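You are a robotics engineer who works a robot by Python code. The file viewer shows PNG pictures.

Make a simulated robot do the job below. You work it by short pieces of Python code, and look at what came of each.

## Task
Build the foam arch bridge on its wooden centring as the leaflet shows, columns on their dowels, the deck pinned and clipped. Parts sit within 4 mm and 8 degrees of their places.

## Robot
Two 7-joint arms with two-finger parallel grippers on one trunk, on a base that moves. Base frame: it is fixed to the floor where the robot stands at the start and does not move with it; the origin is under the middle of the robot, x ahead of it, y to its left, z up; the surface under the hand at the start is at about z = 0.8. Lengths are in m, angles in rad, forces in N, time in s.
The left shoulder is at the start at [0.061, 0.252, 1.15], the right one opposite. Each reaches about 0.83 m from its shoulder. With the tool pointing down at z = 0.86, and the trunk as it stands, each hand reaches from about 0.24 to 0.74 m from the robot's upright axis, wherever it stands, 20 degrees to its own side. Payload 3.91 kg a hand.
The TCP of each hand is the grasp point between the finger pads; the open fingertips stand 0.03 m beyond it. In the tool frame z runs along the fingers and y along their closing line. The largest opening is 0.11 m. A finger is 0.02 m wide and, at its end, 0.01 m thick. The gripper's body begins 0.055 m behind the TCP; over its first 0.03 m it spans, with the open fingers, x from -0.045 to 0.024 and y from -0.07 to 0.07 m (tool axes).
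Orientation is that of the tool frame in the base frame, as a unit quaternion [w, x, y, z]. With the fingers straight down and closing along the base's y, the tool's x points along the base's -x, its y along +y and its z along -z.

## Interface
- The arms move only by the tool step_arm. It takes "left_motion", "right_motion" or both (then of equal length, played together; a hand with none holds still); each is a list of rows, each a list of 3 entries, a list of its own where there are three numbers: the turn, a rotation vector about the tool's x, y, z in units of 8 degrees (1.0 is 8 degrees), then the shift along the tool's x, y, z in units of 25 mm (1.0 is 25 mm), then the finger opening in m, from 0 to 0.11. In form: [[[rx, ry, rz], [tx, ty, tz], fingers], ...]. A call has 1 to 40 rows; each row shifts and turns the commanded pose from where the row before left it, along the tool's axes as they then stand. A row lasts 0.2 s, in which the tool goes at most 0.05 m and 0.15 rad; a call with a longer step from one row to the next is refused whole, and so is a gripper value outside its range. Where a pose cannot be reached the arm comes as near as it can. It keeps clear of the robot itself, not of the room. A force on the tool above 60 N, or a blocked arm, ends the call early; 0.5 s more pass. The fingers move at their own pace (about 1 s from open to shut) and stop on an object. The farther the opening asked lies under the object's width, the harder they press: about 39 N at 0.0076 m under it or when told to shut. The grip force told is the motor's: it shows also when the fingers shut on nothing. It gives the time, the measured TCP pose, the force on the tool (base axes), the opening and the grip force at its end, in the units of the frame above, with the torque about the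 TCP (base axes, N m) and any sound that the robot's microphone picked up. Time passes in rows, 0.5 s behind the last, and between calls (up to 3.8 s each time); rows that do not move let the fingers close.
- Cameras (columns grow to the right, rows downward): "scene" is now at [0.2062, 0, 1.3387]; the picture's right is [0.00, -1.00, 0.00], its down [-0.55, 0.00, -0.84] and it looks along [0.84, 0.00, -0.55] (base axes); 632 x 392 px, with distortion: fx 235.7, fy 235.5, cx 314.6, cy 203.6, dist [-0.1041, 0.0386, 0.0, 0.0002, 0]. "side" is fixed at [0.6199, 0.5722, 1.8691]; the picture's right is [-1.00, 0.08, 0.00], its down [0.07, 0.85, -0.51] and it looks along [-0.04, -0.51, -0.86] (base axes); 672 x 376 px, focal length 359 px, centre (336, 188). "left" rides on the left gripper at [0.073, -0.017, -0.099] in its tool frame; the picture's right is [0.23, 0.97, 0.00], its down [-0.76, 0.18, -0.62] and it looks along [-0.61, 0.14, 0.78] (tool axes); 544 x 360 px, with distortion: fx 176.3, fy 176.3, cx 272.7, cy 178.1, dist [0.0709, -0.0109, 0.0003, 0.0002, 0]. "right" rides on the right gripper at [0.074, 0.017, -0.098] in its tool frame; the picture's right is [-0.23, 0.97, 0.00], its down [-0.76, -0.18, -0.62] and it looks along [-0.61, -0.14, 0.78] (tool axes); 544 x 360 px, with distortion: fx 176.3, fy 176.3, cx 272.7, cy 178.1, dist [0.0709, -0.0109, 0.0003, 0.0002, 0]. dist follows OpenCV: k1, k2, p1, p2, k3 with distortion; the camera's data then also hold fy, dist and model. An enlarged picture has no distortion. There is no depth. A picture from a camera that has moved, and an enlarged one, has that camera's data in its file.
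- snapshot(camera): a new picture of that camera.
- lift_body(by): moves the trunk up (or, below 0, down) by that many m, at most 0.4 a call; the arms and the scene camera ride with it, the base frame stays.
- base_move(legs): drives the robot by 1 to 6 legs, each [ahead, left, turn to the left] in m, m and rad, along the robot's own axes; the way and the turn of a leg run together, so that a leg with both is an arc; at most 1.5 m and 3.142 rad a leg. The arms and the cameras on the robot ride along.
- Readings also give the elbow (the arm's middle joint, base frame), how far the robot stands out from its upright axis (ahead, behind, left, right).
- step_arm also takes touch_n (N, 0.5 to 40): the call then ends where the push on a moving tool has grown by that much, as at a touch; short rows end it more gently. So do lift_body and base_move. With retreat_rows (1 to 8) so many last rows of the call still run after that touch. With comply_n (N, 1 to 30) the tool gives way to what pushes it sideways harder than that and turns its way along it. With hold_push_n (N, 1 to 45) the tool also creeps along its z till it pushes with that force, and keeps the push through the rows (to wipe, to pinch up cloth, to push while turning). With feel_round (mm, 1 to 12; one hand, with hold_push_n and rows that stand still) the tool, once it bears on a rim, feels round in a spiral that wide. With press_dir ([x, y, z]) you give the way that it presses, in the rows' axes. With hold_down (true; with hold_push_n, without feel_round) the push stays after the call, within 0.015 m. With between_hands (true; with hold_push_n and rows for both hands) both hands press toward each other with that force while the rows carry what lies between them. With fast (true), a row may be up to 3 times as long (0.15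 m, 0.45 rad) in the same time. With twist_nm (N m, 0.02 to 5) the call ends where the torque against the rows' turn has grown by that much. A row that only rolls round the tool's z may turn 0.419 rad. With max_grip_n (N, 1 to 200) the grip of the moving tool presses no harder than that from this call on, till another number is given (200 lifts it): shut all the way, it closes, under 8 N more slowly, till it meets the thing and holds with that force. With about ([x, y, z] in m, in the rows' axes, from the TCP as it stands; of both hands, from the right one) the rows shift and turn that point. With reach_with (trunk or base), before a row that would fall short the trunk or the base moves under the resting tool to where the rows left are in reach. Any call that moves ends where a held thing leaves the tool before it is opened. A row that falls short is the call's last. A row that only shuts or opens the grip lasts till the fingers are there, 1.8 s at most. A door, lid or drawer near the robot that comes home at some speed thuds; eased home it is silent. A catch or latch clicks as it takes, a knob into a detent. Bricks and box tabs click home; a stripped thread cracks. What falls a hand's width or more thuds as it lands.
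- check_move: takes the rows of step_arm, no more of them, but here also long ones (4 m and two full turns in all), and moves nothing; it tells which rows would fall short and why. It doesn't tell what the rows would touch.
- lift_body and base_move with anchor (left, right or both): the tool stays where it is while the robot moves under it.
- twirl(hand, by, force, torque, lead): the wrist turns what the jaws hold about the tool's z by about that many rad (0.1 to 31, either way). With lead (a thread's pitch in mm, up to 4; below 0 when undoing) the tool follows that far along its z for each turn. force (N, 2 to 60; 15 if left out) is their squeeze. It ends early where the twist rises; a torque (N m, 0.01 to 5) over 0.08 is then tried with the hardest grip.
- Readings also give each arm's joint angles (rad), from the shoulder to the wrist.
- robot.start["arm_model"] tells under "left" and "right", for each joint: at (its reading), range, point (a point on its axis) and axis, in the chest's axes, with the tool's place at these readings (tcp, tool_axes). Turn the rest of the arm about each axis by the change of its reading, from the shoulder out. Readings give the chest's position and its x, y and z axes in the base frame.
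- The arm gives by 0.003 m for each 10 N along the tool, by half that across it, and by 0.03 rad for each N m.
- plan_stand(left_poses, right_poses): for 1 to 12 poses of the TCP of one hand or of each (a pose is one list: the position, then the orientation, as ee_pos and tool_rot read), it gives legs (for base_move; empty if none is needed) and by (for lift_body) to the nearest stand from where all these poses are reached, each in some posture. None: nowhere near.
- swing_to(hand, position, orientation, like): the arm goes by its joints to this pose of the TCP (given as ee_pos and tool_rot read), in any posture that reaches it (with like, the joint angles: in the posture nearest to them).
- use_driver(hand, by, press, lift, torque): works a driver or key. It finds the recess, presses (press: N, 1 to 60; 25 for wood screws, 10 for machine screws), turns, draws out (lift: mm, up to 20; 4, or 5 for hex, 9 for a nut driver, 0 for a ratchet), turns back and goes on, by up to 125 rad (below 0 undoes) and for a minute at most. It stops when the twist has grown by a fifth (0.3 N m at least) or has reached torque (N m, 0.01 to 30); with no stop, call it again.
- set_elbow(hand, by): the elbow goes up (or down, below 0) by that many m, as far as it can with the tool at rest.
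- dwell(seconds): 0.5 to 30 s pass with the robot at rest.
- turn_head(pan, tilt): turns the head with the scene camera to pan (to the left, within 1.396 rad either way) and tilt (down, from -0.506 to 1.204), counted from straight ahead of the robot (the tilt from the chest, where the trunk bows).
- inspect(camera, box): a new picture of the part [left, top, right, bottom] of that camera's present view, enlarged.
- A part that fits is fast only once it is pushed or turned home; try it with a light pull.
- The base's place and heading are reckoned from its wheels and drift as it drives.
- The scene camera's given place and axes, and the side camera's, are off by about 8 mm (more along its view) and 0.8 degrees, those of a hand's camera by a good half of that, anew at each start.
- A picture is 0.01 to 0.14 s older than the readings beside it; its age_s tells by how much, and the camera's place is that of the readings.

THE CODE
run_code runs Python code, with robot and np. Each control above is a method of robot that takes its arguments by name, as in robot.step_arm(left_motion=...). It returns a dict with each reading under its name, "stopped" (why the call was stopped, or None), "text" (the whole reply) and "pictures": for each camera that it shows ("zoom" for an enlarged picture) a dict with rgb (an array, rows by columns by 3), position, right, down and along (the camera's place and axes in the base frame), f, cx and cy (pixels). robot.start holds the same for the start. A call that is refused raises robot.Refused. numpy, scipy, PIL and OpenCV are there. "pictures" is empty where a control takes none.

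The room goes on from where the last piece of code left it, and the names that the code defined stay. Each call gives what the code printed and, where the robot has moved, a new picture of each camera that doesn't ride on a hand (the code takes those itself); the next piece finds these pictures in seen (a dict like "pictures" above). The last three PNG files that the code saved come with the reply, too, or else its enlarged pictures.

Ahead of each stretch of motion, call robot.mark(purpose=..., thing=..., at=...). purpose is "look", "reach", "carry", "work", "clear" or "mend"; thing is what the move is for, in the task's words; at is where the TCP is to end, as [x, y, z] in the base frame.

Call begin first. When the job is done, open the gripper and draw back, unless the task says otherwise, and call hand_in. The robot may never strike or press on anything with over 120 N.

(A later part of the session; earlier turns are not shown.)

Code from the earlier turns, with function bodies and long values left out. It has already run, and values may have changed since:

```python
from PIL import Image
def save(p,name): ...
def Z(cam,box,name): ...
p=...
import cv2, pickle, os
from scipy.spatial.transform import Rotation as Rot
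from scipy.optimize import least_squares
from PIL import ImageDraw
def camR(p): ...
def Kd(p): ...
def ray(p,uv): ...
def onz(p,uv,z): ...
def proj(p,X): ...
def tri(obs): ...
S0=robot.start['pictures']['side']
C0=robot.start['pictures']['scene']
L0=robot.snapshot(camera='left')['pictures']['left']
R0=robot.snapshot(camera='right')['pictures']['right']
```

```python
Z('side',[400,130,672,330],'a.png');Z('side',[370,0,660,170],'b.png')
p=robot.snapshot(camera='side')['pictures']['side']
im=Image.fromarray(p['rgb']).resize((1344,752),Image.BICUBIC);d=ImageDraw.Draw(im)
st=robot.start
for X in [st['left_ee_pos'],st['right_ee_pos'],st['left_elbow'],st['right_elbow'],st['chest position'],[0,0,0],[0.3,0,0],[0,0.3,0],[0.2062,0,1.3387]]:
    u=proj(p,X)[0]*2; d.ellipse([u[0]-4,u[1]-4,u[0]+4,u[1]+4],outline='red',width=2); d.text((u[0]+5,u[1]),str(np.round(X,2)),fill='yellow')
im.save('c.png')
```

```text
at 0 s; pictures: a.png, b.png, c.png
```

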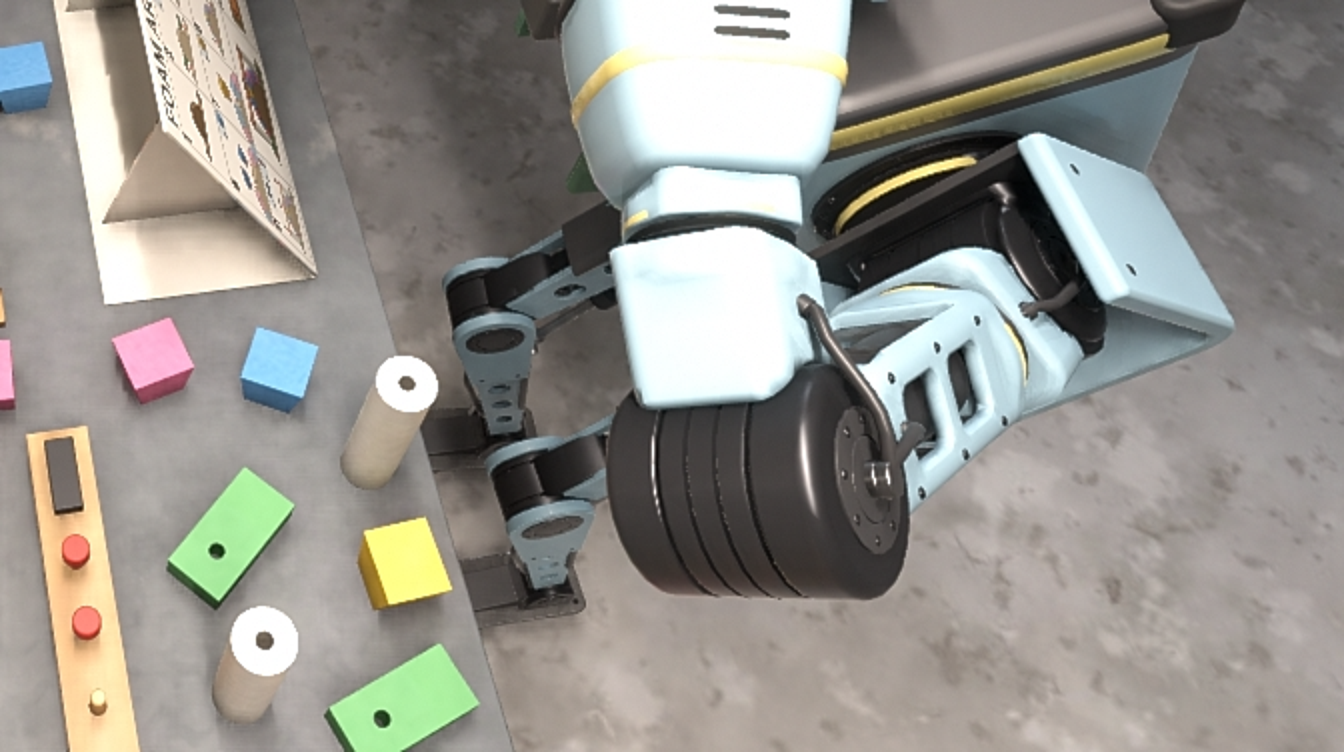

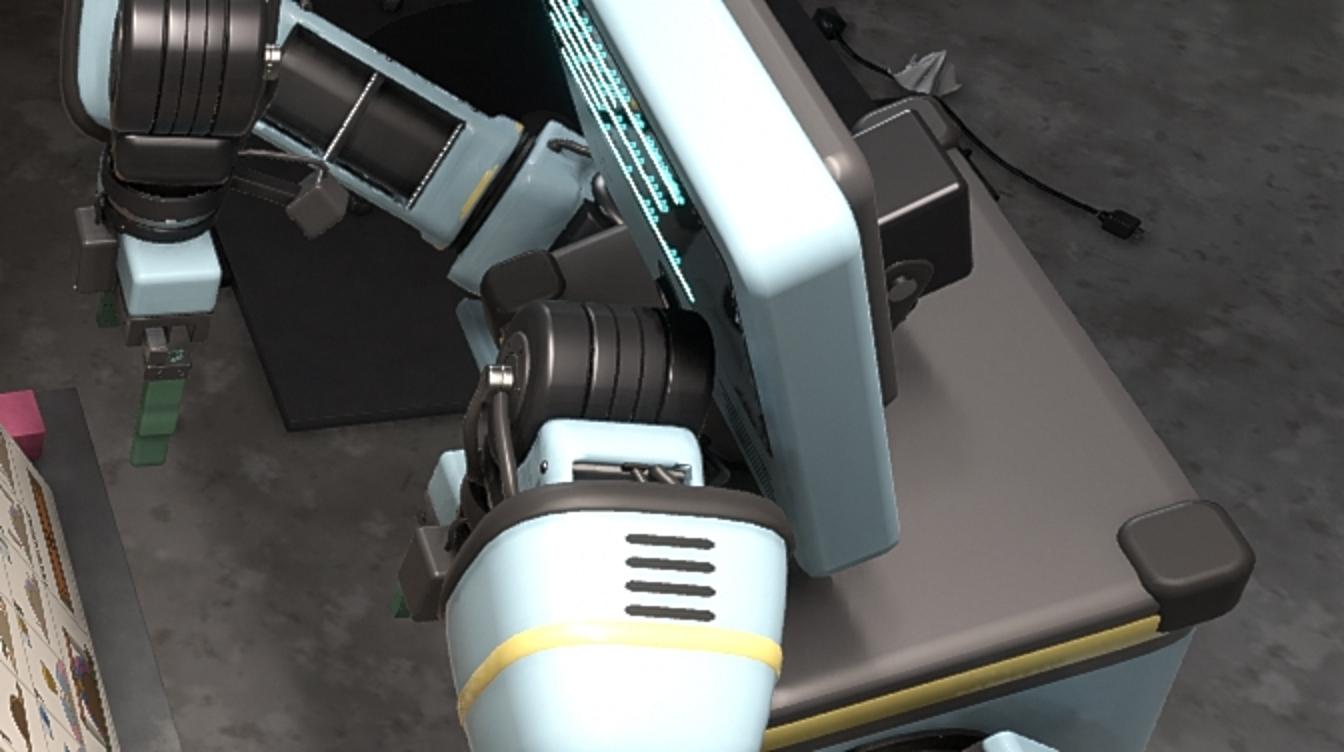

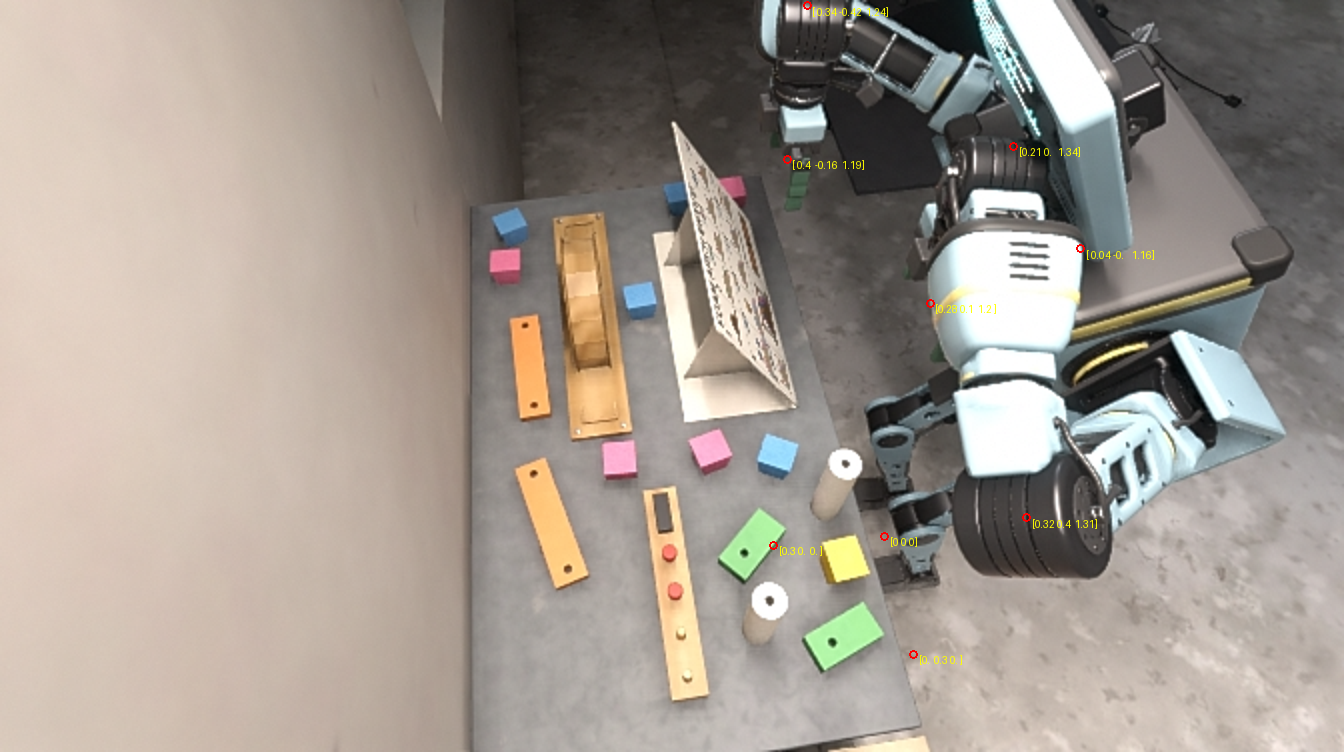

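```python
PICS=[]
STAND=[0]
SIZE={'side':(672,376),'scene':(632,392),'left':(544,360),'right':(544,360)}
LAST=dict(robot.start)
SHOT=[0]
def keep(p,cam,tag=''):
    p=dict(p); p['cam']=cam; p['stand']=STAND[0]; p['tag']=tag; p['id']=len(PICS); p['shot']=SHOT[0]
    p['st']={k:v for k,v in LAST.items() if k not in('pictures','arm_model','text')}
    PICS.append(p); return p
def snap(cam,tag=''):
    r=robot.snapshot(camera=cam); return keep(r['pictures'][cam],cam,tag)
def zoom(cam,c,k=6,tag=''):
    W,H=SIZE[cam]; w,h=W/k,H/k
    x=np.clip(c[0],w/2,W-w/2);y=np.clip(c[1],h/2,H-h/2)
    r=robot.inspect(camera=cam,box=[int(round(x-w/2)),int(round(y-h/2)),int(round(x+w/2)),int(round(y+h/2))])
    return keep(r['pictures']['zoom'],cam,tag)
def show(p,name,s=2):
    im=Image.fromarray(p['rgb']); im.resize((int(im.width*s),int(im.height*s)),Image.BICUBIC).save(name)
def grid(ims,name,cols=2,s=1):
    ims=[Image.fromarray(i['rgb']) if isinstance(i,dict) else i for i in ims]
    ims=[i.resize((int(i.width*s),int(i.height*s)),Image.BICUBIC) for i in ims]
    w=max(i.width for i in ims);h=max(i.height for i in ims);rows=(len(ims)+cols-1)//cols
    o=Image.new('RGB',(w*cols,h*rows))
    for k,i in enumerate(ims):o.paste(i,((k%cols)*w,(k//cols)*h))
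    o.save(name)
sideT=[zoom('side',(x,y),6,'s0') for y in (85,130,175,220,265,305,340) for x in (285,350,405)]
leftT=[zoom('left',c,5,'l0') for c in [(265,140),(340,135),(250,185),(310,180),(205,195),(210,110)]]
rightT=[zoom('right',c,5,'r0') for c in [(160,105),(420,40),(480,50),(440,120),(500,110),(320,185),(240,190),(175,160)]]
sceneT=[zoom('scene',c,5,'c0') for c in [(265,260),(375,235),(440,235),(540,345),(270,340),(185,350)]]
grid(leftT,'a.png',2,1.2);grid(rightT,'b.png',2,1.1);grid(sceneT,'c.png',2,1)
print([(p['f'],p['cx'],p['cy'],p['along']) for p in leftT+sceneT])
```

```text
[(888.2, 310.1, 368.8, array([ 0.6081,  0.1422, -0.781 ])), (888.2, -57.8, 393.2, array([ 0.6081,  0.1422, -0.781 ])), (881.5, 383.2, 145.0, array([ 0.6081,  0.1422, -0.781 ])), (880.6, 89.7, 169.9, array([ 0.6081,  0.1422, -0.781 ])), (882.5, 601.8, 95.5, array([ 0.6081,  0.1422, -0.781 ])), (894.0, 581.1, 516.4, array([ 0.6081,  0.1422, -0.781 ])), (1123.4, 562.3, -83.4, array([ 0.8376,  0.    , -0.5463])), (1135.9, 14.2, 37.6, array([ 0.8376,  0.    , -0.5463])), (1084.4, -289.4, 40.7, array([ 0.8376,  0.    , -0.5463])), (1073.7, -772.9, -494.5, array([ 0.8376,  0.    , -0.5463])), (1045.0, 527.2, -440.3, array([ 0.8376,  0.    , -0.5463])), (1032.3, 919.7, -484.6, array([ 0.8376,  0.    , -0.5463]))]
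at 0 s; pictures: a.png, b.png, c.png
```

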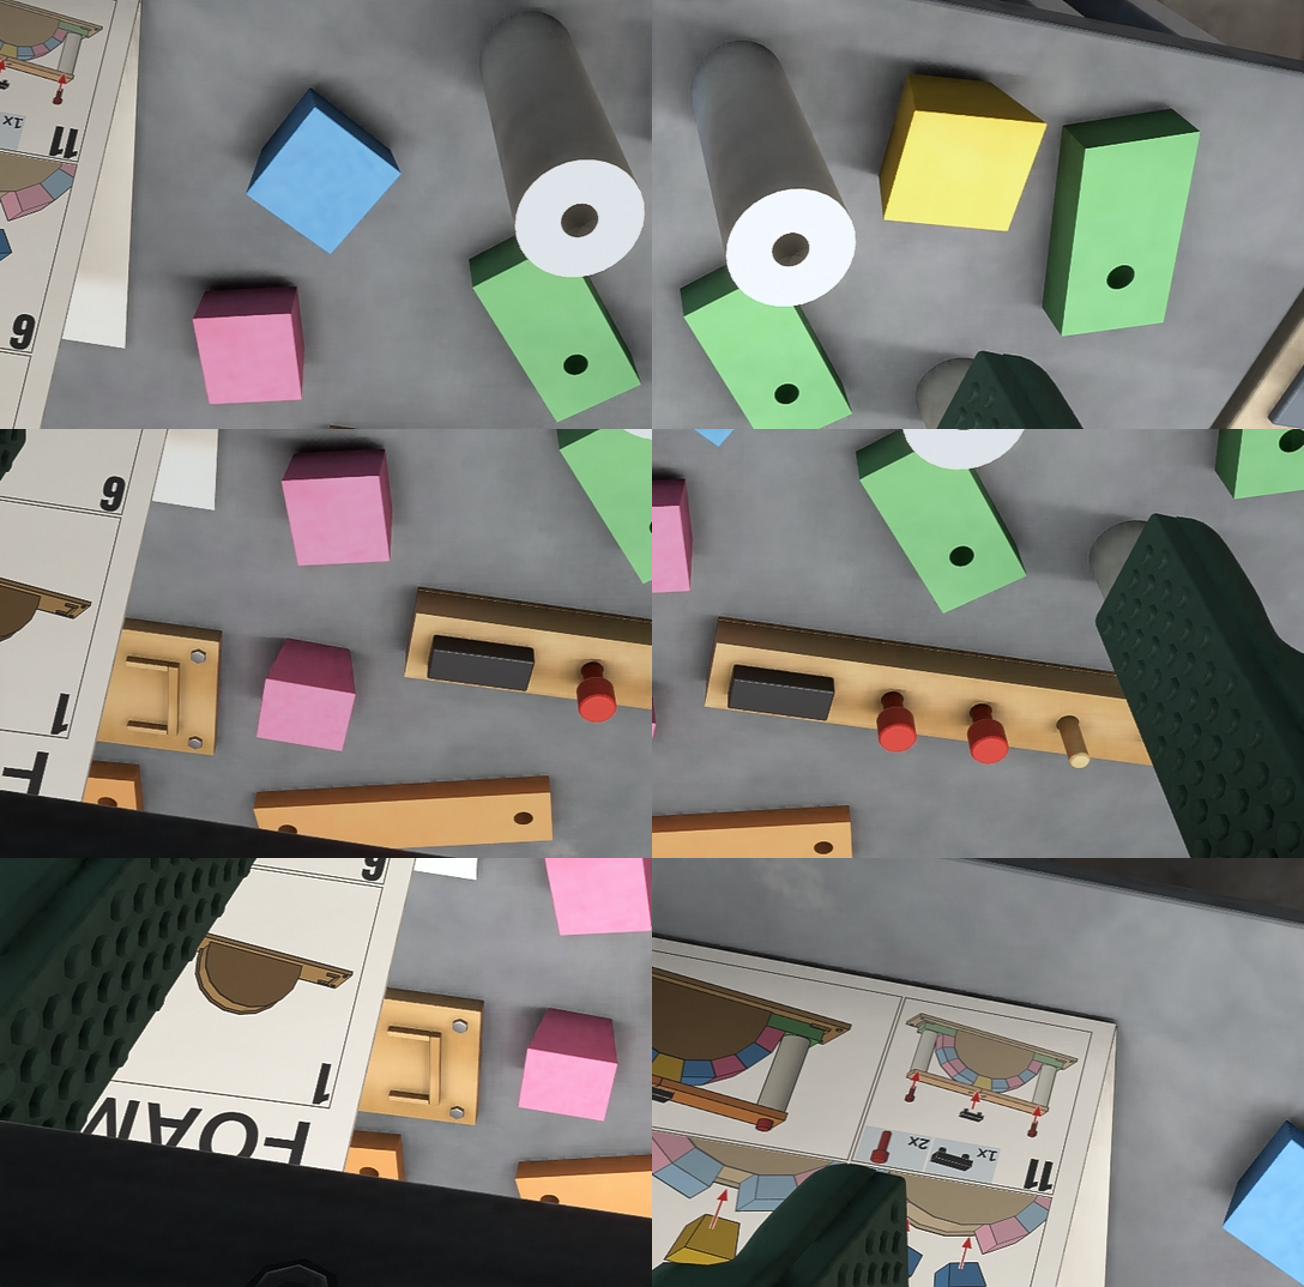

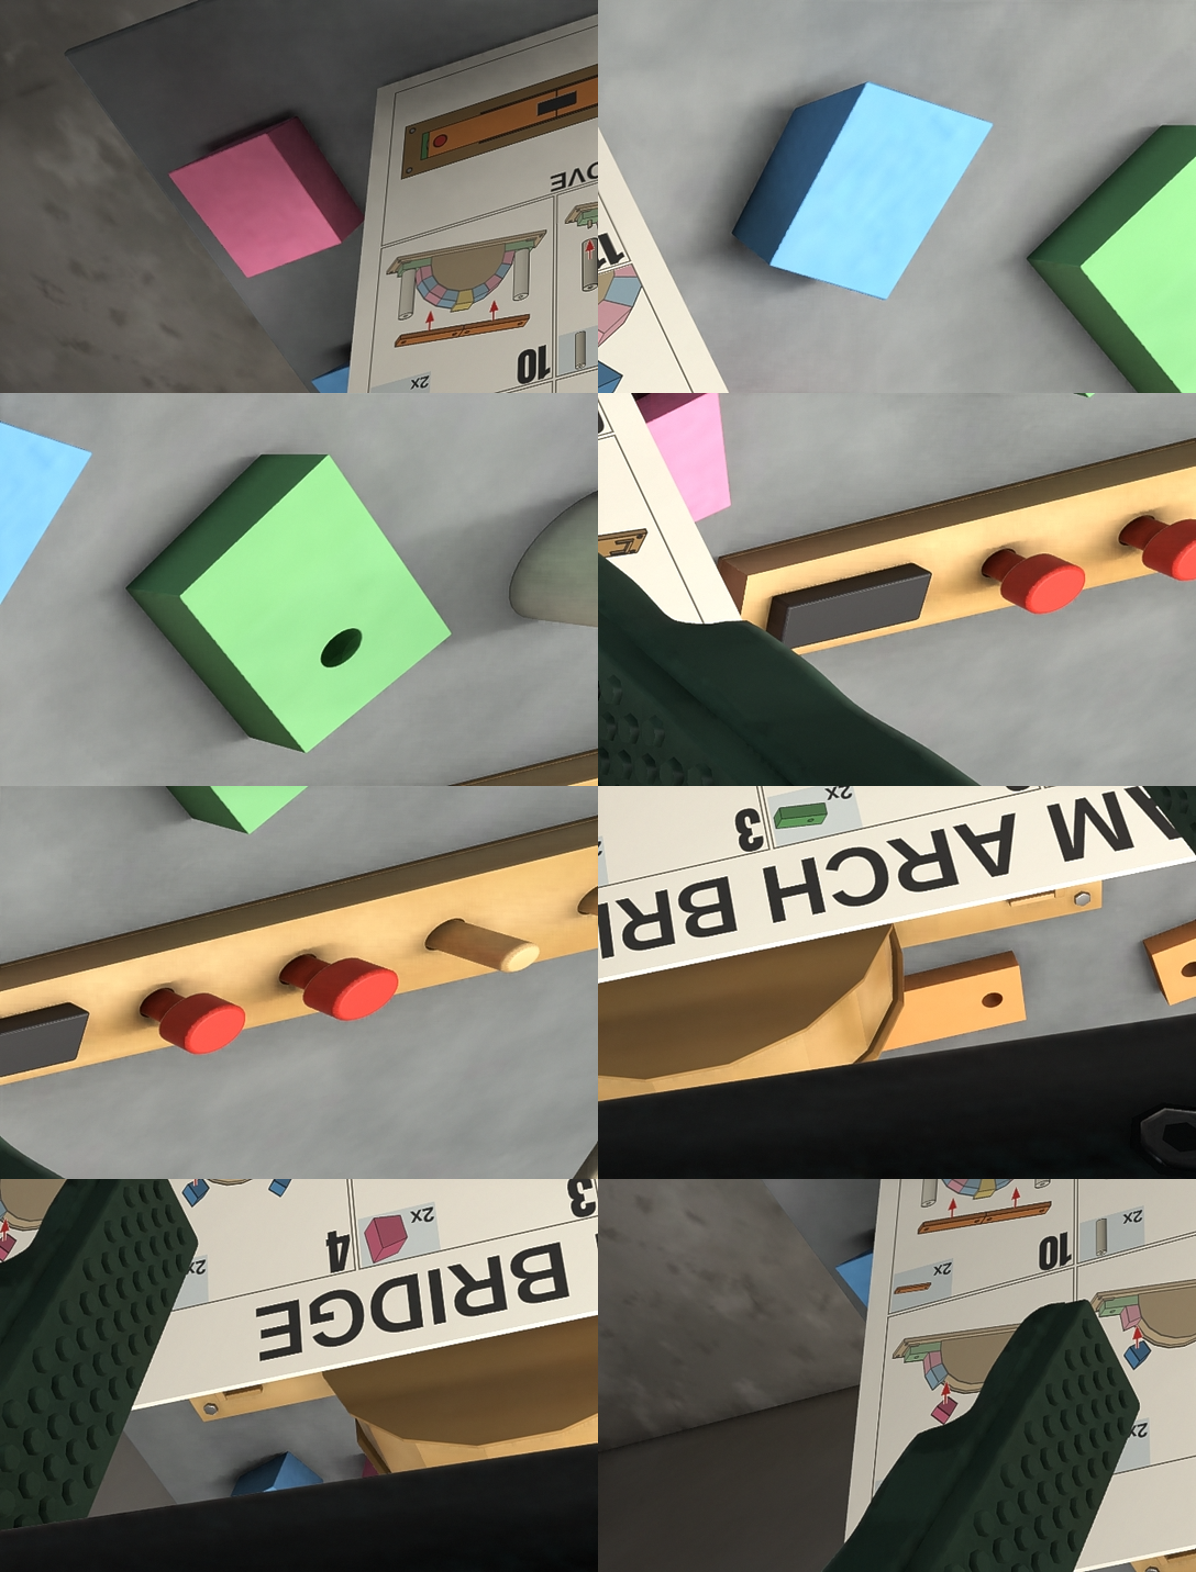

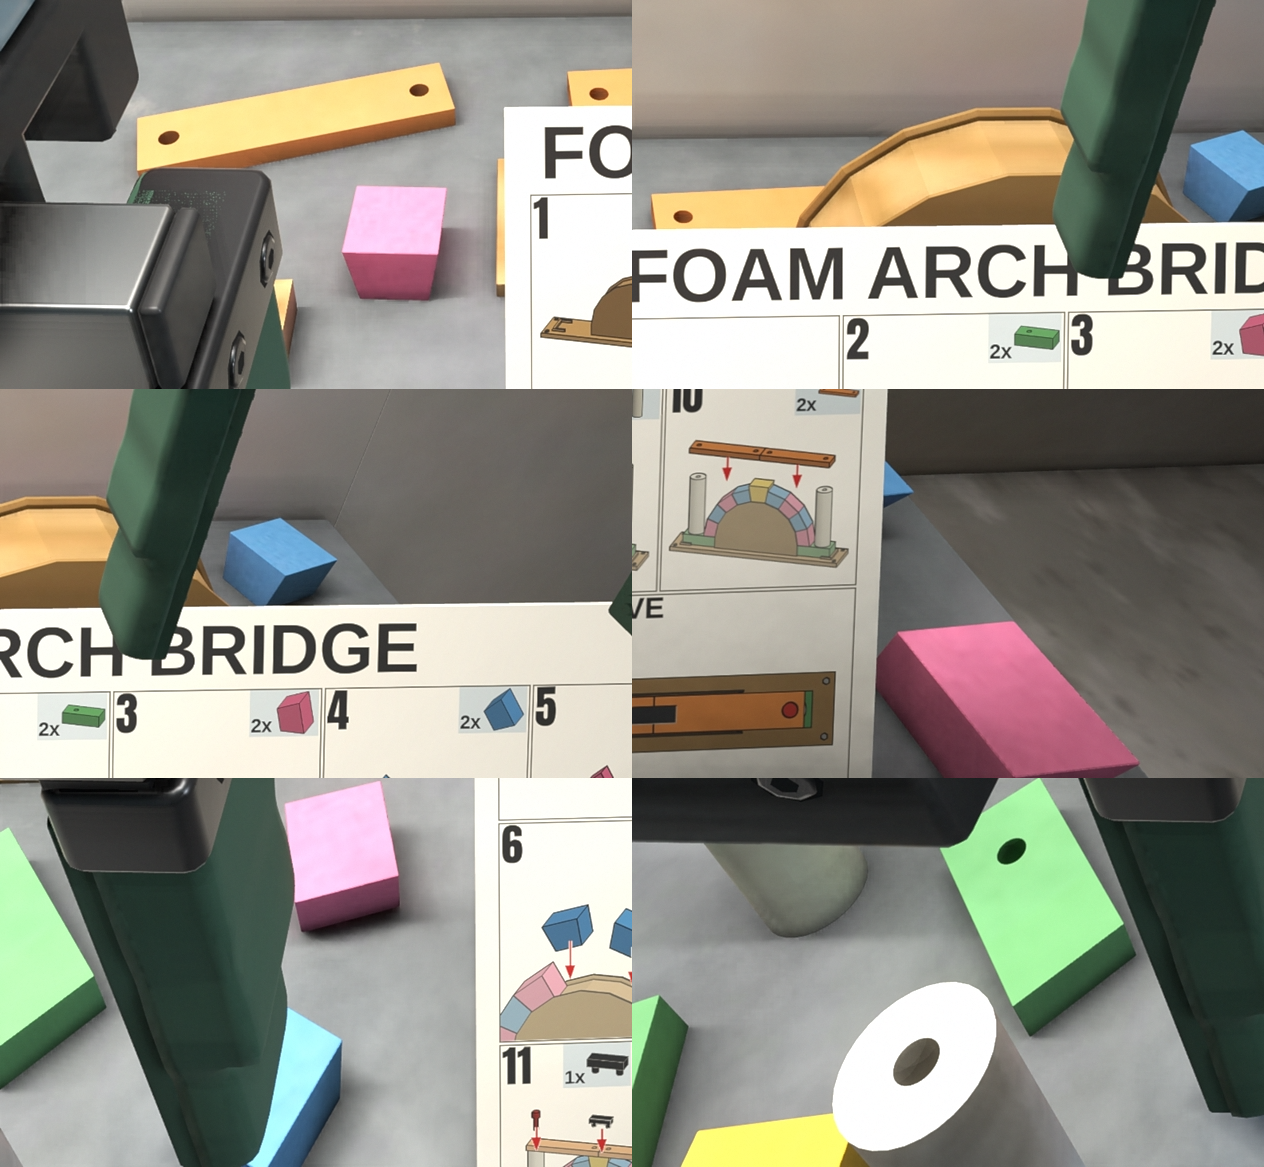

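```python
def zb(cam,box,tag):
    return keep(robot.inspect(camera=cam,box=box)['pictures']['zoom'],cam,tag)
zA,zB,zC,zD,zE,zF=[zb('side',b,'s0b') for b in ([235,95,345,165],[235,155,345,225],[330,205,450,285],[320,270,450,355],[245,205,365,305],[320,75,410,135])]
OBS=[]
def add(p,s,off,**kw):
    for k,v in kw.items(): OBS.append((p,k,(np.array(v,float)-off+0.5)/s-0.5))
z=np.zeros(2)
add(zC,2,z,p3a=(244,143),p3b=(388,89),p3c=(447,211),p3d=(301,269),b3a=(608,112),b3b=(759,160),b3c=(720,289),b3d=(564,237),col1=(980,253),g1h=(505,672),pin1=(152,666),g1a=(575,463),g1b=(700,558),g1d=(383,697),ka=(874,624),kb=(1026,589))
add(zD,2,z,pin1=(227,52),pin2=(252,221),dw1=(281,401),dw2=(309,591),col2=(671,268),g1h=(558,58),g2h=(947,452),g2a=(824,428),g2b=(1084,275),g2c=(1176,418),g2d=(912,576),kd=(962,186),kc=(1111,148),g1c=(563,176))
add(zE,2,z,p2a=(645,126),p2b=(764,116),p2c=(773,232),p2d=(650,244),d2r=(385,240),d2l=(513,598),sFL=(549,78),sNL=(723,56))
add(zA,2,z,sFR=(560,167),sNR=(767,144),b1a=(199,148),b1b=(336,97),b1c=(388,187),b1d=(251,240),p1a=(194,328),p1b=(348,316),p1c=(347,427),p1d=(190,440),b2a=(902,521),b2b=(1057,494),b2c=(1085,609),b2d=(927,638))
add(zB,2,z,d1r=(376,84),d1l=(425,511),sFL=(659,650),sNL=(906,616))
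add(zF,2,z,p4b=(738,165),p4c=(778,284),b4a=(254,218),b4d=(288,331))
def T(i,w,h): return np.array([(i%2)*w,(i//2)*h])
l=lambda i,**kw: add(leftT[i],1.2,T(i,652,429),**kw)
l(0,b3b=(315,103),b3c=(400,172),b3d=(331,254),b3a=(247,193),p3b=(193,319),p3c=(292,314),p3d=(302,399),p3a=(209,403),col1=(579,220),g1h=(575,364),g1a=(473,287),g1c=(640,383),g1d=(559,421))
l(1,kb=(916,110),kc=(1046,124),kd=(1007,231),ka=(884,220),g2b=(1085,148),g2c=(1199,131),g2d=(1165,322),g2a=(1062,336),g2h=(1120,277))
l(2,p2b=(264,682),p2c=(355,691),p2d=(343,750),p2a=(257,739),sNL=(198,656),sFL=(195,742),d2l=(523,818))
l(3,pin1=(896,737),pin2=(988,748),dw1=(1079,760))
r_=lambda i,**kw: add(rightT[i],1.1,T(i,598,393),**kw)
r_(0,p4b=(169,173),p4c=(269,131),p4d=(342,243),p4a=(247,277))
r_(1,b3b=(868,82),b3c=(993,123),b3d=(886,299),b3a=(770,265))
r_(2,g1h=(341,647),g1a=(180,596),g1b=(328,455),g1c=(452,633),g1d=(305,752))
r_(4,pin1=(214,1028),pin2=(362,992),dw1=(519,958))
r_(5,sFL=(1081,898),d1l=(991,1000)); r_(6,sFR=(210,1408))
c_=lambda i,**kw: add(sceneT[i],1,T(i,632,389),**kw)
c_(0,d2l=(168,137),d2r=(418,90),d1l=(598,93),p2d=(356,185),p2a=(446,187),p2b=(441,254),p2c=(342,252))
c_(2,b1d=(233,530),b1a=(281,518),b1b=(336,561),b1c=(285,575))
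c_(3,p4d=(898,632),p4a=(1013,621),p4b=(1138,763))
c_(4,p3d=(285,803),p3a=(381,781),p3b=(399,874))
c_(5,g1h=(1011,851),col1=(916,1061))
from collections import Counter
names=[k for k in sorted({o[1] for o in OBS}) if len({o[0]['cam'] for o in OBS if o[1]==k})>1]
cams=['side','scene','left','right']
def corr(p,d):
    R=camR(p);q=dict(p);q['position']=np.array(p['position'])+R@d[:3];R2=R@Rot.from_rotvec(d[3:]).as_matrix()
    q['right'],q['down'],q['along']=R2.T;return q
X0=np.array([tri([(p,uv) for p,k,uv in OBS if k==n])[0] for n in names])
def res(x):
    D=x[:24].reshape(4,6);X=x[24:].reshape(-1,3);r=[]
    for p,k,uv in OBS:
        if k in names: r+=list((proj(corr(p,D[cams.index(p['cam'])]),X[names.index(k)])[0]-uv)/0.8)
    for i in range(4):
        s=1 if i<2 else .55
        r+=list(D[i,:3]/(0.006*s))+list(D[i,3:]/(0.009*s))
    return np.array(r)
s=least_squares(res,np.r_[np.zeros(24),X0.ravel()],loss='soft_l1')
D0=s.x[:24].reshape(4,6);print(D0);X1=dict(zip(names,s.x[24:].reshape(-1,3)))
for k in names:print(k,X1[k])
print(np.std(s.fun),np.abs(s.fun).max())
```

```text
[[ 0.0055 -0.0058  0.001  -0.0094  0.0008  0.0103]
 [-0.0093 -0.0003  0.007   0.0044 -0.0001 -0.014 ]
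 [ 0.0084 -0.0005 -0.0018  0.0139  0.0009  0.0053]
 [-0.0038  0.0022  0.0029 -0.0022 -0.0016 -0.0058]]
b1a [ 0.8759 -0.4277  0.833 ]
b1b [ 0.8273 -0.4476  0.8319]
b1c [ 0.8077 -0.4009  0.8342]
b1d [ 0.8554 -0.3815  0.8363]
b3a [0.4238 0.0838 0.8403]
b3b [0.3759 0.1067 0.8409]
b3c [0.3973 0.151  0.8412]
b3d [0.4452 0.1281 0.8408]
col1 [0.3472 0.1984 0.9682]
d1l [ 0.7962 -0.0176  0.814 ]
d2l [0.745  0.2631 0.8165]
d2r [0.7958 0.1067 0.8148]
dw1 [0.5883 0.3736 0.8604]
g1a [0.4524 0.2025 0.8315]
g1b [0.418  0.2376 0.832 ]
g1c [0.4885 0.307  0.8322]
g1d [0.5233 0.2722 0.8305]
g1h [0.4845 0.2683 0.8321]
g2a [0.4192 0.3925 0.8335]
g2b [0.3278 0.3541 0.8335]
g2c [0.3092 0.3998 0.8337]
g2d [0.4001 0.438  0.8345]
g2h [0.3825 0.4032 0.834 ]
ka [0.3725 0.2707 0.8553]
kb [0.3233 0.2643 0.855 ]
kc [0.3163 0.3204 0.8554]
kd [0.3655 0.3276 0.854 ]
p2a [0.6831 0.076  0.8401]
p2b [0.6336 0.0745 0.8393]
p2c [0.6329 0.1286 0.8399]
p2d [0.6834 0.1292 0.8395]
p3a [0.5472 0.0831 0.8398]
p3b [0.4965 0.0681 0.8407]
p3c [0.4824 0.1158 0.8417]
p3d [0.5333 0.1308 0.8404]
p4a [ 0.4323 -0.4865  0.8328]
p4b [ 0.3829 -0.4907  0.8327]
p4c [ 0.3775 -0.4364  0.8337]
p4d [ 0.4279 -0.4343  0.8318]
pin1 [0.5943 0.2644 0.86  ]
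pin2 [0.5911 0.3188 0.8598]
sFL [0.7253 0.0361 0.8123]
sFR [ 0.75   -0.4303  0.8069]
sNL [0.6494 0.0325 0.8133]
0.7026271946763913 5.039843933696346
at 0 s; pictures: 065_zoom.png, 066_zoom.png, 067_zoom.png
```

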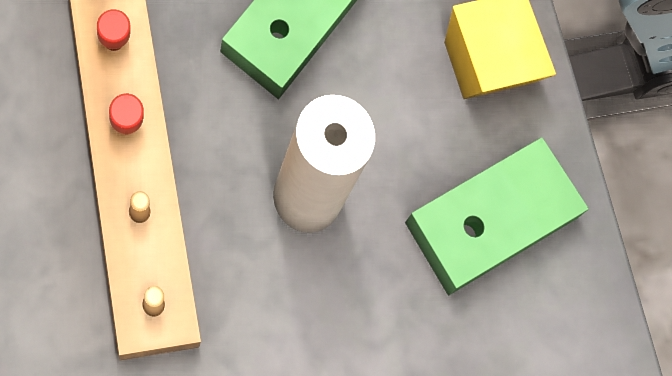

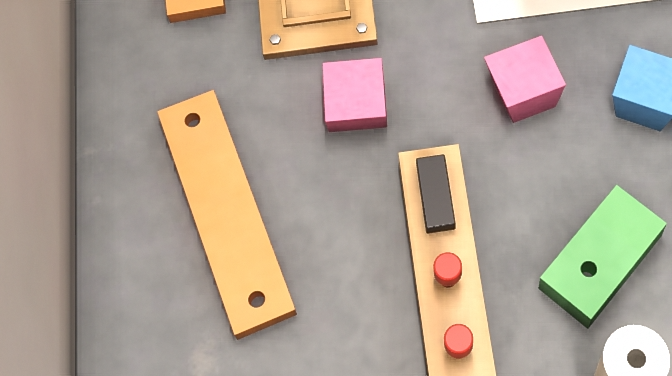

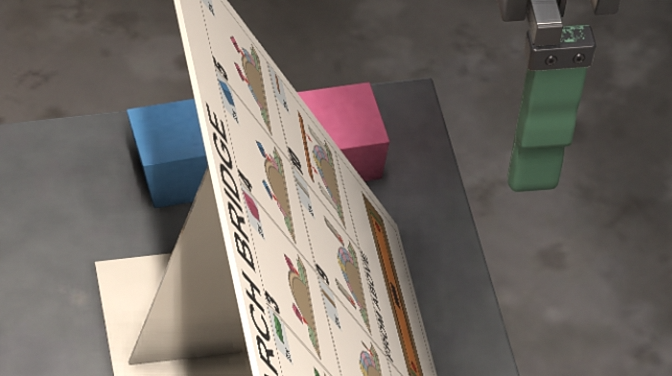

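```python
lib=r'''
import numpy as np, cv2
from scipy.spatial import ConvexHull
from scipy.ndimage import map_coordinates, gaussian_filter
def Rz(a): c,s=np.cos(a),np.sin(a); return np.array([[c,-s,0],[s,c,0],[0,0,1.]])
def Ry(a): c,s=np.cos(a),np.sin(a); return np.array([[c,0,s],[0,1,0],[-s,0,c]])
def Rx(a): c,s=np.cos(a),np.sin(a); return np.array([[1,0,0],[0,c,-s],[0,s,c]])
def rv(v): return cv2.Rodrigues(np.array(v,float))[0]
def lg(R): return Rot.from_matrix(R).as_rotvec()
def H(R=np.eye(3),t=(0,0,0)):
    T=np.eye(4);T[:3,:3]=R;T[:3,3]=t;return T
def ap(T,X): return np.asarray(X,float)@T[:3,:3].T+T[:3,3]
def inv(T): return H(T[:3,:3].T,-T[:3,:3].T@T[:3,3])
def q2R(q): return Rot.from_quat([q[1],q[2],q[3],q[0]]).as_matrix()
def R2q(R): q=Rot.from_matrix(R).as_quat(); return [float(q[3]),float(q[0]),float(q[1]),float(q[2])]
def toolT(st,h): return H(q2R(st[h+'_tool_rot']),st[h+'_ee_pos'])
class G:
    def __init__(s): s.A=[];s.B=[];s.S=[]
    def seg(s,a,b): s.A.append(a);s.B.append(b)
    def loop(s,V):
        for i in range(len(V)): s.seg(V[i],V[(i+1)%len(V)])
    def prism(s,lo,hi,edges=True,bottom=True):
        if edges:
            s.loop(hi)
            if bottom: s.loop(lo)
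            for a,b in zip(lo,hi): s.seg(a,b)
        s.S.append(list(lo)+list(hi))
    def box(s,x0,x1,y0,y1,z0,z1,**k):
        q=[(x0,y0),(x1,y0),(x1,y1),(x0,y1)]
        s.prism([(x,y,z0) for x,y in q],[(x,y,z1) for x,y in q],**k)
    def ring(s,x,y,z,r,n=24):
        a=np.arange(n)*2*np.pi/n; r=r*(1+ (np.pi/n)**2/3)
        return [(x+r*c,y+r*d,z) for c,d in zip(np.cos(a),np.sin(a))]
    def circ(s,x,y,z,r,n=24): s.loop(s.ring(x,y,z,r,n))
    def cyl(s,x,y,z0,z1,r,c,top=True,bottom=True,n=32,m0=0,m1=0):
        if top: s.circ(x,y,z1,r,n)
        if bottom: s.circ(x,y,z0,r,n)
        d=np.hypot(c[0]-x,c[1]-y);a=np.arctan2(c[1]-y,c[0]-x);b=np.arccos(min(r/max(d,1e-6),1))
        for t in(a+b,a-b): s.seg((x+r*np.cos(t),y+r*np.sin(t),z0+m0),(x+r*np.cos(t),y+r*np.sin(t),z1-m1))
        s.S.append(s.ring(x,y,z0,r,n)+s.ring(x,y,z1,r,n))
def g_wedge(P,c,k='w'):
    g=G();b,t,h,w=P[k+'b']/2,P[k+'t']/2,P[k+'h'],P['ww']/2
    g.prism([(-b,-w,0),(b,-w,0),(b,w,0),(-b,w,0)],[(-t,-w,h),(t,-w,h),(t,w,h),(-t,w,h)]);return g
def g_key(P,c): return g_wedge(P,c,'k')
def g_abut(P,c):
    g=G();g.box(-P['al']/2,P['al']/2,-P['aw']/2,P['aw']/2,0,P['ah']);g.circ(P['ax'],0,P['ah'],P['ar']);return g
def g_deck(P,c):
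    g=G();g.box(-P['dl']/2,P['dl']/2,-P['dw']/2,P['dw']/2,0,P['dh']);g.circ(P['dx1'],0,P['dh'],P['dr1']);g.circ(P['dx2'],0,P['dh'],P['dr2']);return g
def g_col(P,c):
    g=G();g.cyl(0,0,0,P['ch'],P['cr'],c,n=48);g.circ(0,0,P['ch'],P['chr']);return g
def g_dowel(P,c):
    # origin at the top
    g=G();g.cyl(0,0,-P['wl'],0,P['wr'],c,top=False,bottom=False,m0=.002,m1=.002,n=16);g.circ(0,0,0,P['wr2'],16);return g
def g_pin(P,c):
    # origin at the top
    g=G();g.cyl(0,0,-P['ph'],0,P['pr'],c,top=False,bottom=False,m0=.0015,m1=.0015);g.circ(0,0,-P['pc'],P['pr2']);g.circ(0,0,-P['ph']+P['pc'],P['pr2'])
    g.cyl(0,0,-P['pl'],-P['ph'],P['psr'],c,top=False,bottom=False,m0=.002,n=16);return g
def g_clip(P,c):
    # origin at the bar's underside
    g=G();g.box(-P['ll']/2,P['ll']/2,-P['lw']/2,P['lw']/2,0,P['lh'])
    for s in(-1,1): g.cyl(s*P['lx'],0,-P['lpl'],0,P['lpr'],c,top=False,bottom=False,m0=.002,n=16)
    return g
def g_rack(P,c):
    g=G();g.box(-P['rl']/2,P['rl']/2,-P['rw']/2,P['rw']/2,0,P['rh']);return g
def g_cent(P,c):
    g=G();t=P['Pt'];g.box(-P['Pl']/2,P['Pl']/2,-P['Pw']/2,P['Pw']/2,0,t)
    a=np.radians(np.arange(10)*20);z0=t+P['Z0']
    def prof(R): return [(R,t)]+[(R*np.cos(x),z0+R*np.sin(x)) for x in a]+[(-R,t)]
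    pr=prof(P['R']);w=P['Cw']/2
    for x,z in pr: g.seg((x,-w,z),(x,w,z))
    g.S.append([(x,y,z) for x,z in pr for y in(-w,w)])
    pl=prof(P['Rl']);w2=P['Cw2']/2
    for s in(-1,1):
        for y in(w,w2):
            for i in range(len(pl)-1): g.seg((pl[i][0],s*y,pl[i][1]),(pl[i+1][0],s*y,pl[i+1][1]))
        g.S.append([(x,s*y,z) for x,z in pl for y in(w,w2)])
        x1,x2,x0,y1,y2,h=P['Ux1'],P['Ux2'],P['Ux0'],P['Uy1'],P['Uy2'],t+P['Uh']
        g.loop([(s*x,y,h) for x,y in[(x0,y1),(x1,y1),(x1,-y1),(x0,-y1),(x0,-y2),(x2,-y2),(x2,y2),(x0,y2)]])
        g.box(s*x1,s*x2,-y2,y2,t,h,edges=False)
        for u in(-1,1): g.box(s*x0,s*x1,u*y1,u*y2,t,h,edges=False)
    return g
def g_leaf(P,c):
    g=G();w=P['Fw']/2;d=P['Fd'];h=P['Fh']
    V=[(0,-w,0.002),(0,w,0.002),(d,w,h),(d,-w,h)]
    g.loop(V);g.S.append(V+[(x+.003,y,z-.002) for x,y,z in V])
    return g
class Rec(dict):
    def __init__(s,P): s.P=P;s.used=set()
    def __getitem__(s,k): s.used.add(k);return s.P[k]
P={};PRI={};OBJ={};BLK=[]
def par(n,v,s,mean=None): P[n]=float(v);PRI[n]=(float(v if mean is None else mean),s)
def d6(P,n): return H(rv([P[n+'.3'],P[n+'.4'],P[n+'.5']]),[P[n+'.0'],P[n+'.1'],P[n+'.2']])
def par6(n,st,sr,v=np.zeros(6)):
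    st=np.ones(3)*st;sr=np.ones(3)*sr
    for i in range(6): par(n+'.%d'%i,v[i],(st[i] if i<3 else sr[i-3]),0)
def standT(P,k):
    if k==0: return np.eye(4)
    return d6(P,'st%d'%k)
def toolW(P,p,h):
    return standT(P,p['stand'])@toolT(p['st'],h)@d6(P,'sh%d%s'%(p['shot'],h))
def camT(P,p):
    if 'T0' not in p: p['T0']=H(camR(p),p['position'])
    c=p['cam']
    if c=='side': return p['T0']@d6(P,c)
    if c=='scene': return standT(P,p['stand'])@p['T0']@d6(P,c)@d6(P,'sh%dscene'%p['shot'])
    return toolW(P,p,c)@CAM0[c]@d6(P,c)
def reg(p):
    for h in('left','right'):
        if 'sh%d%s.0'%(p['shot'],h) not in P: par6('sh%d%s'%(p['shot'],h),SHN[0],SHN[1])
    if 'sh%dscene.0'%p['shot'] not in P: par6('sh%dscene'%p['shot'],0.001,0.002)
SHN=[0.0004,0.001]
def projT(p,T,X):
    c=(X-T[:3,3])@T[:3,:3];zz=np.maximum(c[:,2],1e-3);x=c[:,0]/zz;y=c[:,1]/zz
    if 'dist' in p:
        d=p['dist'];r2=x*x+y*y;k=1+d[0]*r2+d[1]*r2*r2;k=np.where(r2>4,5,k)
        x,y=x*k+2*d[2]*x*y+d[3]*(r2+2*x*x),y*k+d[2]*(r2+2*y*y)+2*d[3]*x*y
    return np.c_[p['f']*x+p['cx']+PPO[0],p.get('fy',p['f'])*y+p['cy']+PPO[0]]
PPO=[-0.5]
def ontable(n,g,x,y,yaw,dz=None,s=0.02,sy=0.3):
    par(n+'.x',x,s);par(n+'.y',y,s);par(n+'.a',yaw,sy)
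    OBJ[n]=dict(g=g,T=lambda P,p=None:H(Rz(P[n+'.a']),[P[n+'.x'],P[n+'.y'],P['zt']+(dz(P) if dz else 0)]),t0=0,t1=1e9)
def free(n,g,base,st=0.004,sr=0.05):
    par6(n,st,sr)
    OBJ[n]=dict(g=g,T=lambda P,p=None:base(P,p)@d6(P,n),t0=SHOT[0],t1=1e9)
def alive(p): return [n for n,o in OBJ.items() if o['t0']<=p['shot']<o['t1']]
def geom(P,p,n,Tc):
    o=OBJ[n];T=o['T'](P,p);g=o['g'](P,ap(inv(T),Tc[:3,3]));return T,g
def handsolids(p):
    out=[]
    for h in('left','right'):
        T=toolW(P,p,h);o=p['st'][h+'_opening']/2;g=G()
        for s in(-1,1):
            g.prism([(x,s*y,.033) for x,y in[(-.0125,o+.001),(.0125,o+.001),(.0125,o+.015),(-.0125,o+.015)]],[(x,s*y,-.056) for x,y in[(-.018,o+.001),(.018,o+.001),(.018,o+.03),(-.018,o+.03)]],edges=False)
        g.box(-.047,.026,-.072,.072,-.085,-.053,edges=False)
        if h!=p['cam']: g.box(-.05,.1,-.06,.06,-.25,-.08,edges=False)
        out+=[ap(T,s) for s in g.S]
    return out
def hulls(p,Tc):
    E=[]
    for n in alive(p):
        T,g=geom(P,p,n,Tc)
        E+=[(ConvexHull(ap(T,s)).equations,0.00025) for s in g.S]
    E+=[(ConvexHull(s).equations,0) for s in handsolids(p)]
    return E
def visible(X,c,E):
    vis=np.ones(len(X),bool);D=c-X
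    for e,m in E:
        f=X@e[:,:3].T+e[:,3]+m;d=D@e[:,:3].T
        with np.errstate(divide='ignore',invalid='ignore'): t=-f/d
        lo=np.where(d<0,t,-np.inf).max(1);hi=np.where(d>0,t,np.inf).min(1)
        vis&=~((np.maximum(lo,0)<np.minimum(hi,1)))
    return vis
def samples(p,n,Tc,E,step=5):
    T,g=geom(P,p,n,Tc);A=ap(T,g.A);B=ap(T,g.B);a=projT(p,Tc,A);b=projT(p,Tc,B)
    L=np.linalg.norm(b-a,axis=1);I=[];t=[]
    h,w=p['rgb'].shape[:2]
    fr=np.minimum((A-Tc[:3,3])@Tc[:3,2],(B-Tc[:3,3])@Tc[:3,2])>0.01
    for i in range(len(L)):
        if not fr[i] or L[i]<0.7 or max(a[i,0],b[i,0])<0 or min(a[i,0],b[i,0])>w or max(a[i,1],b[i,1])<0 or min(a[i,1],b[i,1])>h: continue
        k=int(np.clip(L[i]/step,1,150));tt=(np.arange(k)+.5)/k
        if k>4: tt=tt[1:-1]
        I+=[i]*len(tt);t+=list(tt)
    if not I: return None
    I=np.array(I);t=np.array(t);X=A[I]+(B-A)[I]*t[:,None];u=projT(p,Tc,X)
    tg=projT(p,Tc,X+(B-A)[I]*1e-3)-u;tg/=np.linalg.norm(tg,axis=1,keepdims=True)+1e-12
    ok=(u[:,0]>4)&(u[:,0]<w-5)&(u[:,1]>4)&(u[:,1]<h-5)
    if not ok.any(): return None
    ok[ok]=visible(X[ok],Tc[:3,3],E)
    for m in p.get('mask',[]): ok&=~((u[:,0]>m[0])&(u[:,0]<m[2])&(u[:,1]>m[1])&(u[:,1]<m[3]))
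    if not ok.any(): return None
    return I[ok],t[ok],u[ok],tg[ok]
def match(p,objs=None,w=6,thr=5):
    reg(p);Tc=camT(P,p);E=hulls(p,Tc);out=[]
    im=p['rgb'].astype(np.float32)
    for n in alive(p):
        if objs is not None and n not in objs: continue
        s=samples(p,n,Tc,E)
        if s is None: continue
        I,t,u,tg=s;nr=np.c_[-tg[:,1],tg[:,0]];d=np.arange(-w-2,w+2.01,.5)
        pr=0
        for k in(-1.5,0,1.5):
            q=(u[:,None,:]+d[None,:,None]*nr[:,None,:]+k*tg[:,None,:]).astype(np.float32)
            pr=pr+cv2.remap(im,q[...,0],q[...,1],cv2.INTER_LINEAR,borderMode=cv2.BORDER_REPLICATE)/3
        gr=np.linalg.norm(pr[:,2:]-pr[:,:-2],axis=2);dd=d[1:-1]
        pk=np.zeros_like(gr,bool);pk[:,1:-1]=(gr[:,1:-1]>=gr[:,2:])&(gr[:,1:-1]>=gr[:,:-2]);pk&=(np.abs(dd)<=w)[None]
        sc=np.sqrt(gr)*pk*np.exp(-.5*(dd/(w*.7))**2)[None];j=np.clip(sc.argmax(1),2,len(dd)-3);r=np.arange(len(j))
        gj=gr[r,j];ok=(gj>thr)&(sc[r,j]>0)
        W=np.stack([np.maximum(gr[r,j+k]-.5*gj,0) for k in range(-2,3)],1);off=dd[j]+(W@(np.arange(-2,3)*.5))/(W.sum(1)+1e-9)
        if ok.sum()>=3: out.append(dict(p=p,n=n,I=I[ok],t=t[ok],q=(u+off[:,None]*nr)[ok],nr=nr[ok]))
    return out
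def bres(P,b):
    p=b['p'];Tc=camT(P,p)
    if 'X' in b: return (projT(p,Tc,ap(OBJ[b['n']]['T'](P,p),b['X'](P)))-b['q']).ravel()
    T,g=geom(P,p,b['n'],Tc);A=np.array(g.A)[b['I']];B=np.array(g.B)[b['I']]
    return ((projT(p,Tc,ap(T,A+(B-A)*b['t'][:,None]))-b['q'])*b['nr']).sum(1)
COV={}
def solve(blk,sel=None,it=4,c=1.0,sig=1.5,verbose=True):
    for b in blk:
        r=Rec(P);bres(r,b);b['u']=[k for k in r.used if PRI[k][1]>0 and (sel is None or sel(k))]
    nm=sorted({k for b in blk for k in b['u']});ix={k:i for i,k in enumerate(nm)}
    for _ in range(it):
        N=np.diag([1/PRI[k][1]**2 for k in nm]);g=np.array([(P[k]-PRI[k][0])/PRI[k][1]**2 for k in nm]);al=[]
        for b in blk:
            r=bres(P,b);al.append(r)
            if not b['u']: continue
            if _==0 or (_%3==0):
                J=[]
                for k in b['u']:
                    v=P[k];P[k]=v+1e-6;J.append((bres(P,b)-r)/1e-6);P[k]=v
                b['J']=np.array(J).T
            J=b['J'];w=b.get('w',1)/(1+(r/c)**2)/sig**2 if 'X' not in b else np.ones(len(r))*b.get('w',1)/sig**2
            i=[ix[k] for k in b['u']];N[np.ix_(i,i)]+=J.T@(J*w[:,None]);g[i]+=J.T@(w*r)
        dx=-np.linalg.solve(N,g)
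        for k,d in zip(nm,dx): P[k]+=d
    sd=np.sqrt(np.diag(np.linalg.inv(N)));COV.update(dict(zip(nm,sd)))
    al=np.concatenate(al)
    if verbose: print('n',len(al),'par',len(nm),'med',round(float(np.median(np.abs(al))),3),'<1px',round(float(np.mean(np.abs(al)<1)),3))
def fit(pics,objs=None,ws=(10,5,2.5),sel=None,verbose=True,extra=[]):
    for w in ws:
        blk=[b for p in pics for b in match(p,objs,w)]
        solve(blk+extra,sel,it=4,c=max(w/4,.6),verbose=verbose)
    return blk
def overlay(p,s=2,objs=None):
    reg(p);im=Image.fromarray(p['rgb']);im=im.resize((int(im.width*s),int(im.height*s)),Image.BICUBIC);d=ImageDraw.Draw(im)
    Tc=camT(P,p);E=hulls(p,Tc)
    for n in alive(p):
        if objs is not None and n not in objs: continue
        r=samples(p,n,Tc,E,step=4)
        if r is None: continue
        for x,y in (r[2]+.5)*s-.5: d.rectangle([x-.6,y-.6,x+.6,y+.6],fill=(255,0,0) if n[0] not in 'pP' else (0,255,255))
    return im
def pp(*ks): print('  '.join('%s=%.4f(%.4f)'%(k,P[k],COV.get(k,0)) for k in ks))
def v6(n): return np.array([P[n+'.%d'%i] for i in range(6)])
def rayW(p,uv):
    reg(p);T=camT(P,p);q=dict(p);q['position']=T[:3,3];q['right'],q['down'],q['along']=T[:3,:3].T;q['cx']=p['cx']+PPO[0];q['cy']=p['cy']+PPO[0];return q
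'''
open('lib.py','w').write(lib);exec(lib)
CAM0={}
for h,p in(('left',L0),('right',R0)):
    CAM0[h]=inv(toolT(robot.start,h))@H(camR(p),p['position']);print(CAM0[h])
print(robot.start['left_ee_pos'],robot.start['left_tool_rot'])
for i,c in enumerate(cams):
    s=1 if i<2 else .55
    par6(c,0.006*s,0.009*s,D0[i])
for k,v in dict(zt=.797,wb=.040,wt=.054,wh=.040,ww=.05,kb=.04,kt=.057,kh=.055,al=.1,aw=.05,ah=.03,ax=.019,ar=.0062,dl=.2,dw=.05,dh=.015,dx1=.08,dx2=-.083,dr1=.0065,dr2=.0065,ch=.165,cr=.022,chr=.0062,
   wl=.05,wr=.0055,wr2=.005,wtop=.06,pr=.010,pr2=.0098,pc=.0005,ph=.015,pl=.05,psr=.0055,ptop=.06,ll=.062,lw=.022,lh=.01,lx=.017,lpl=.014,lpr=.0055,rl=.31,rw=.048,rh=.025,
   Pl=.49,Pw=.096,Pt=.01,Z0=.03,R=.115,Rl=.121,Cw=.052,Cw2=.06,Ux0=.19,Ux1=.216,Ux2=.221,Uy1=.026,Uy2=.03,Uh=.005,Fw=.42,Fd=.15,Fh=.25).items(): par(k,v,0.006)
PRI['zt']=(.8,.01)
def cp(p,cam): return corr(p,D0[cams.index(cam)])
def mean(*k): return np.mean([X1[i] for i in k],0)
def ang(v): return np.arctan2(v[1],v[0])
def wedge_from(n,g,V):
    V=np.array(V);e1=(V[1]-V[0]+V[2]-V[3])/2;e2=(V[3]-V[0]+V[2]-V[1])/2
    print(n,V.mean(0),np.linalg.norm(e1),np.linalg.norm(e2))
    ontable(n,g,*V.mean(0)[:2],ang(e1 if np.linalg.norm(e1)>np.linalg.norm(e2) else e2))
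def sidept(k,z): return [onz(cp(p,'side'),uv,z)[0] for p,n,uv in OBS if n==k and p['cam']=='side'][0]
for n in['b1','b3','p2','p3','p4']: wedge_from(n,g_wedge,[X1[n+c] for c in 'abcd'])
for n in['p1','b2']: wedge_from(n,g_wedge,[sidept(n+c,.835) for c in 'abcd'])
wedge_from('key',g_key,[X1['k'+c] for c in 'abcd'])
print(sidept('b4a',.833),sidept('b4d',.833))
print(sidept('d1r',.812),sidept('col2',.968),sidept('dw2',.86),sidept('sNR',.807))
```

```text
[[ 0.2272 -0.7604 -0.6084  0.0742]
 [ 0.9738  0.1782  0.141  -0.0169]
 [ 0.0012 -0.6245  0.781  -0.0982]
 [ 0.      0.      0.      1.    ]]
[[-0.2275 -0.7619 -0.6064  0.0751]
 [ 0.9738 -0.1782 -0.1415  0.0181]
 [-0.0003 -0.6227  0.7825 -0.0967]
 [ 0.      0.      0.      1.    ]]
[0.2818, 0.1008, 1.2029] [0.0, -0.001, 1.0, 0.0]
b1 [ 0.8416 -0.4145  0.8339] 0.05201673402700378 0.05067873789148719
b3 [0.4105 0.1174 0.8408] 0.05305844430953738 0.04914362934693833
p2 [0.6582 0.1021 0.8397] 0.05005725233073093 0.05366883320716146
p3 [0.5148 0.0995 0.8406] 0.052933809964944116 0.049722209242133435
p4 [ 0.4052 -0.462   0.8327] 0.04999829193345019 0.05346037641501509
p1 [ 0.8474 -0.3169  0.835 ] 0.053311389726905356 0.04953984934725327
b2 [ 0.6047 -0.2128  0.835 ] 0.05324778776419106 0.04916621655411221
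key [0.3444 0.2958 0.8549] 0.049661442420491954 0.05696247202074742
[ 0.539 -0.482  0.833] [ 0.5326 -0.4326  0.833 ]
[ 0.8136 -0.1823  0.812 ] [0.4789 0.3691 0.968 ] [0.5848 0.4284 0.86  ] [ 0.6739 -0.434   0.807 ]
at 0 s; pictures: none, as the robot has not moved
```

```python
r=robot.snapshot(camera='left');print({k:v for k,v in r.items() if k!='pictures'});print(r['pictures']['left']['position'])
print(robot.start['pictures'].keys())
print([ (p['position'],p['along']) for p in leftT[:2]+rightT[:2]])
print([x for x in dir(robot) if not x.startswith('_')])
```

```text
{'stopped': None, 'text': 'taken', 'taken': ''}
[0.2076 0.0838 1.3011]
dict_keys(['scene', 'right', 'left', 'side'])
[(array([0.2076, 0.0838, 1.3011]), array([ 0.6081,  0.1422, -0.781 ])), (array([0.2076, 0.0838, 1.3011]), array([ 0.6081,  0.1422, -0.781 ])), (array([ 0.329 , -0.1386,  1.2902]), array([ 0.6064, -0.1415, -0.7824])), (array([ 0.329 , -0.1386,  1.2902]), array([ 0.6064, -0.1415, -0.7824]))]
['Refused', 'start']
at 0 s; pictures: none, as the robot has not moved
```

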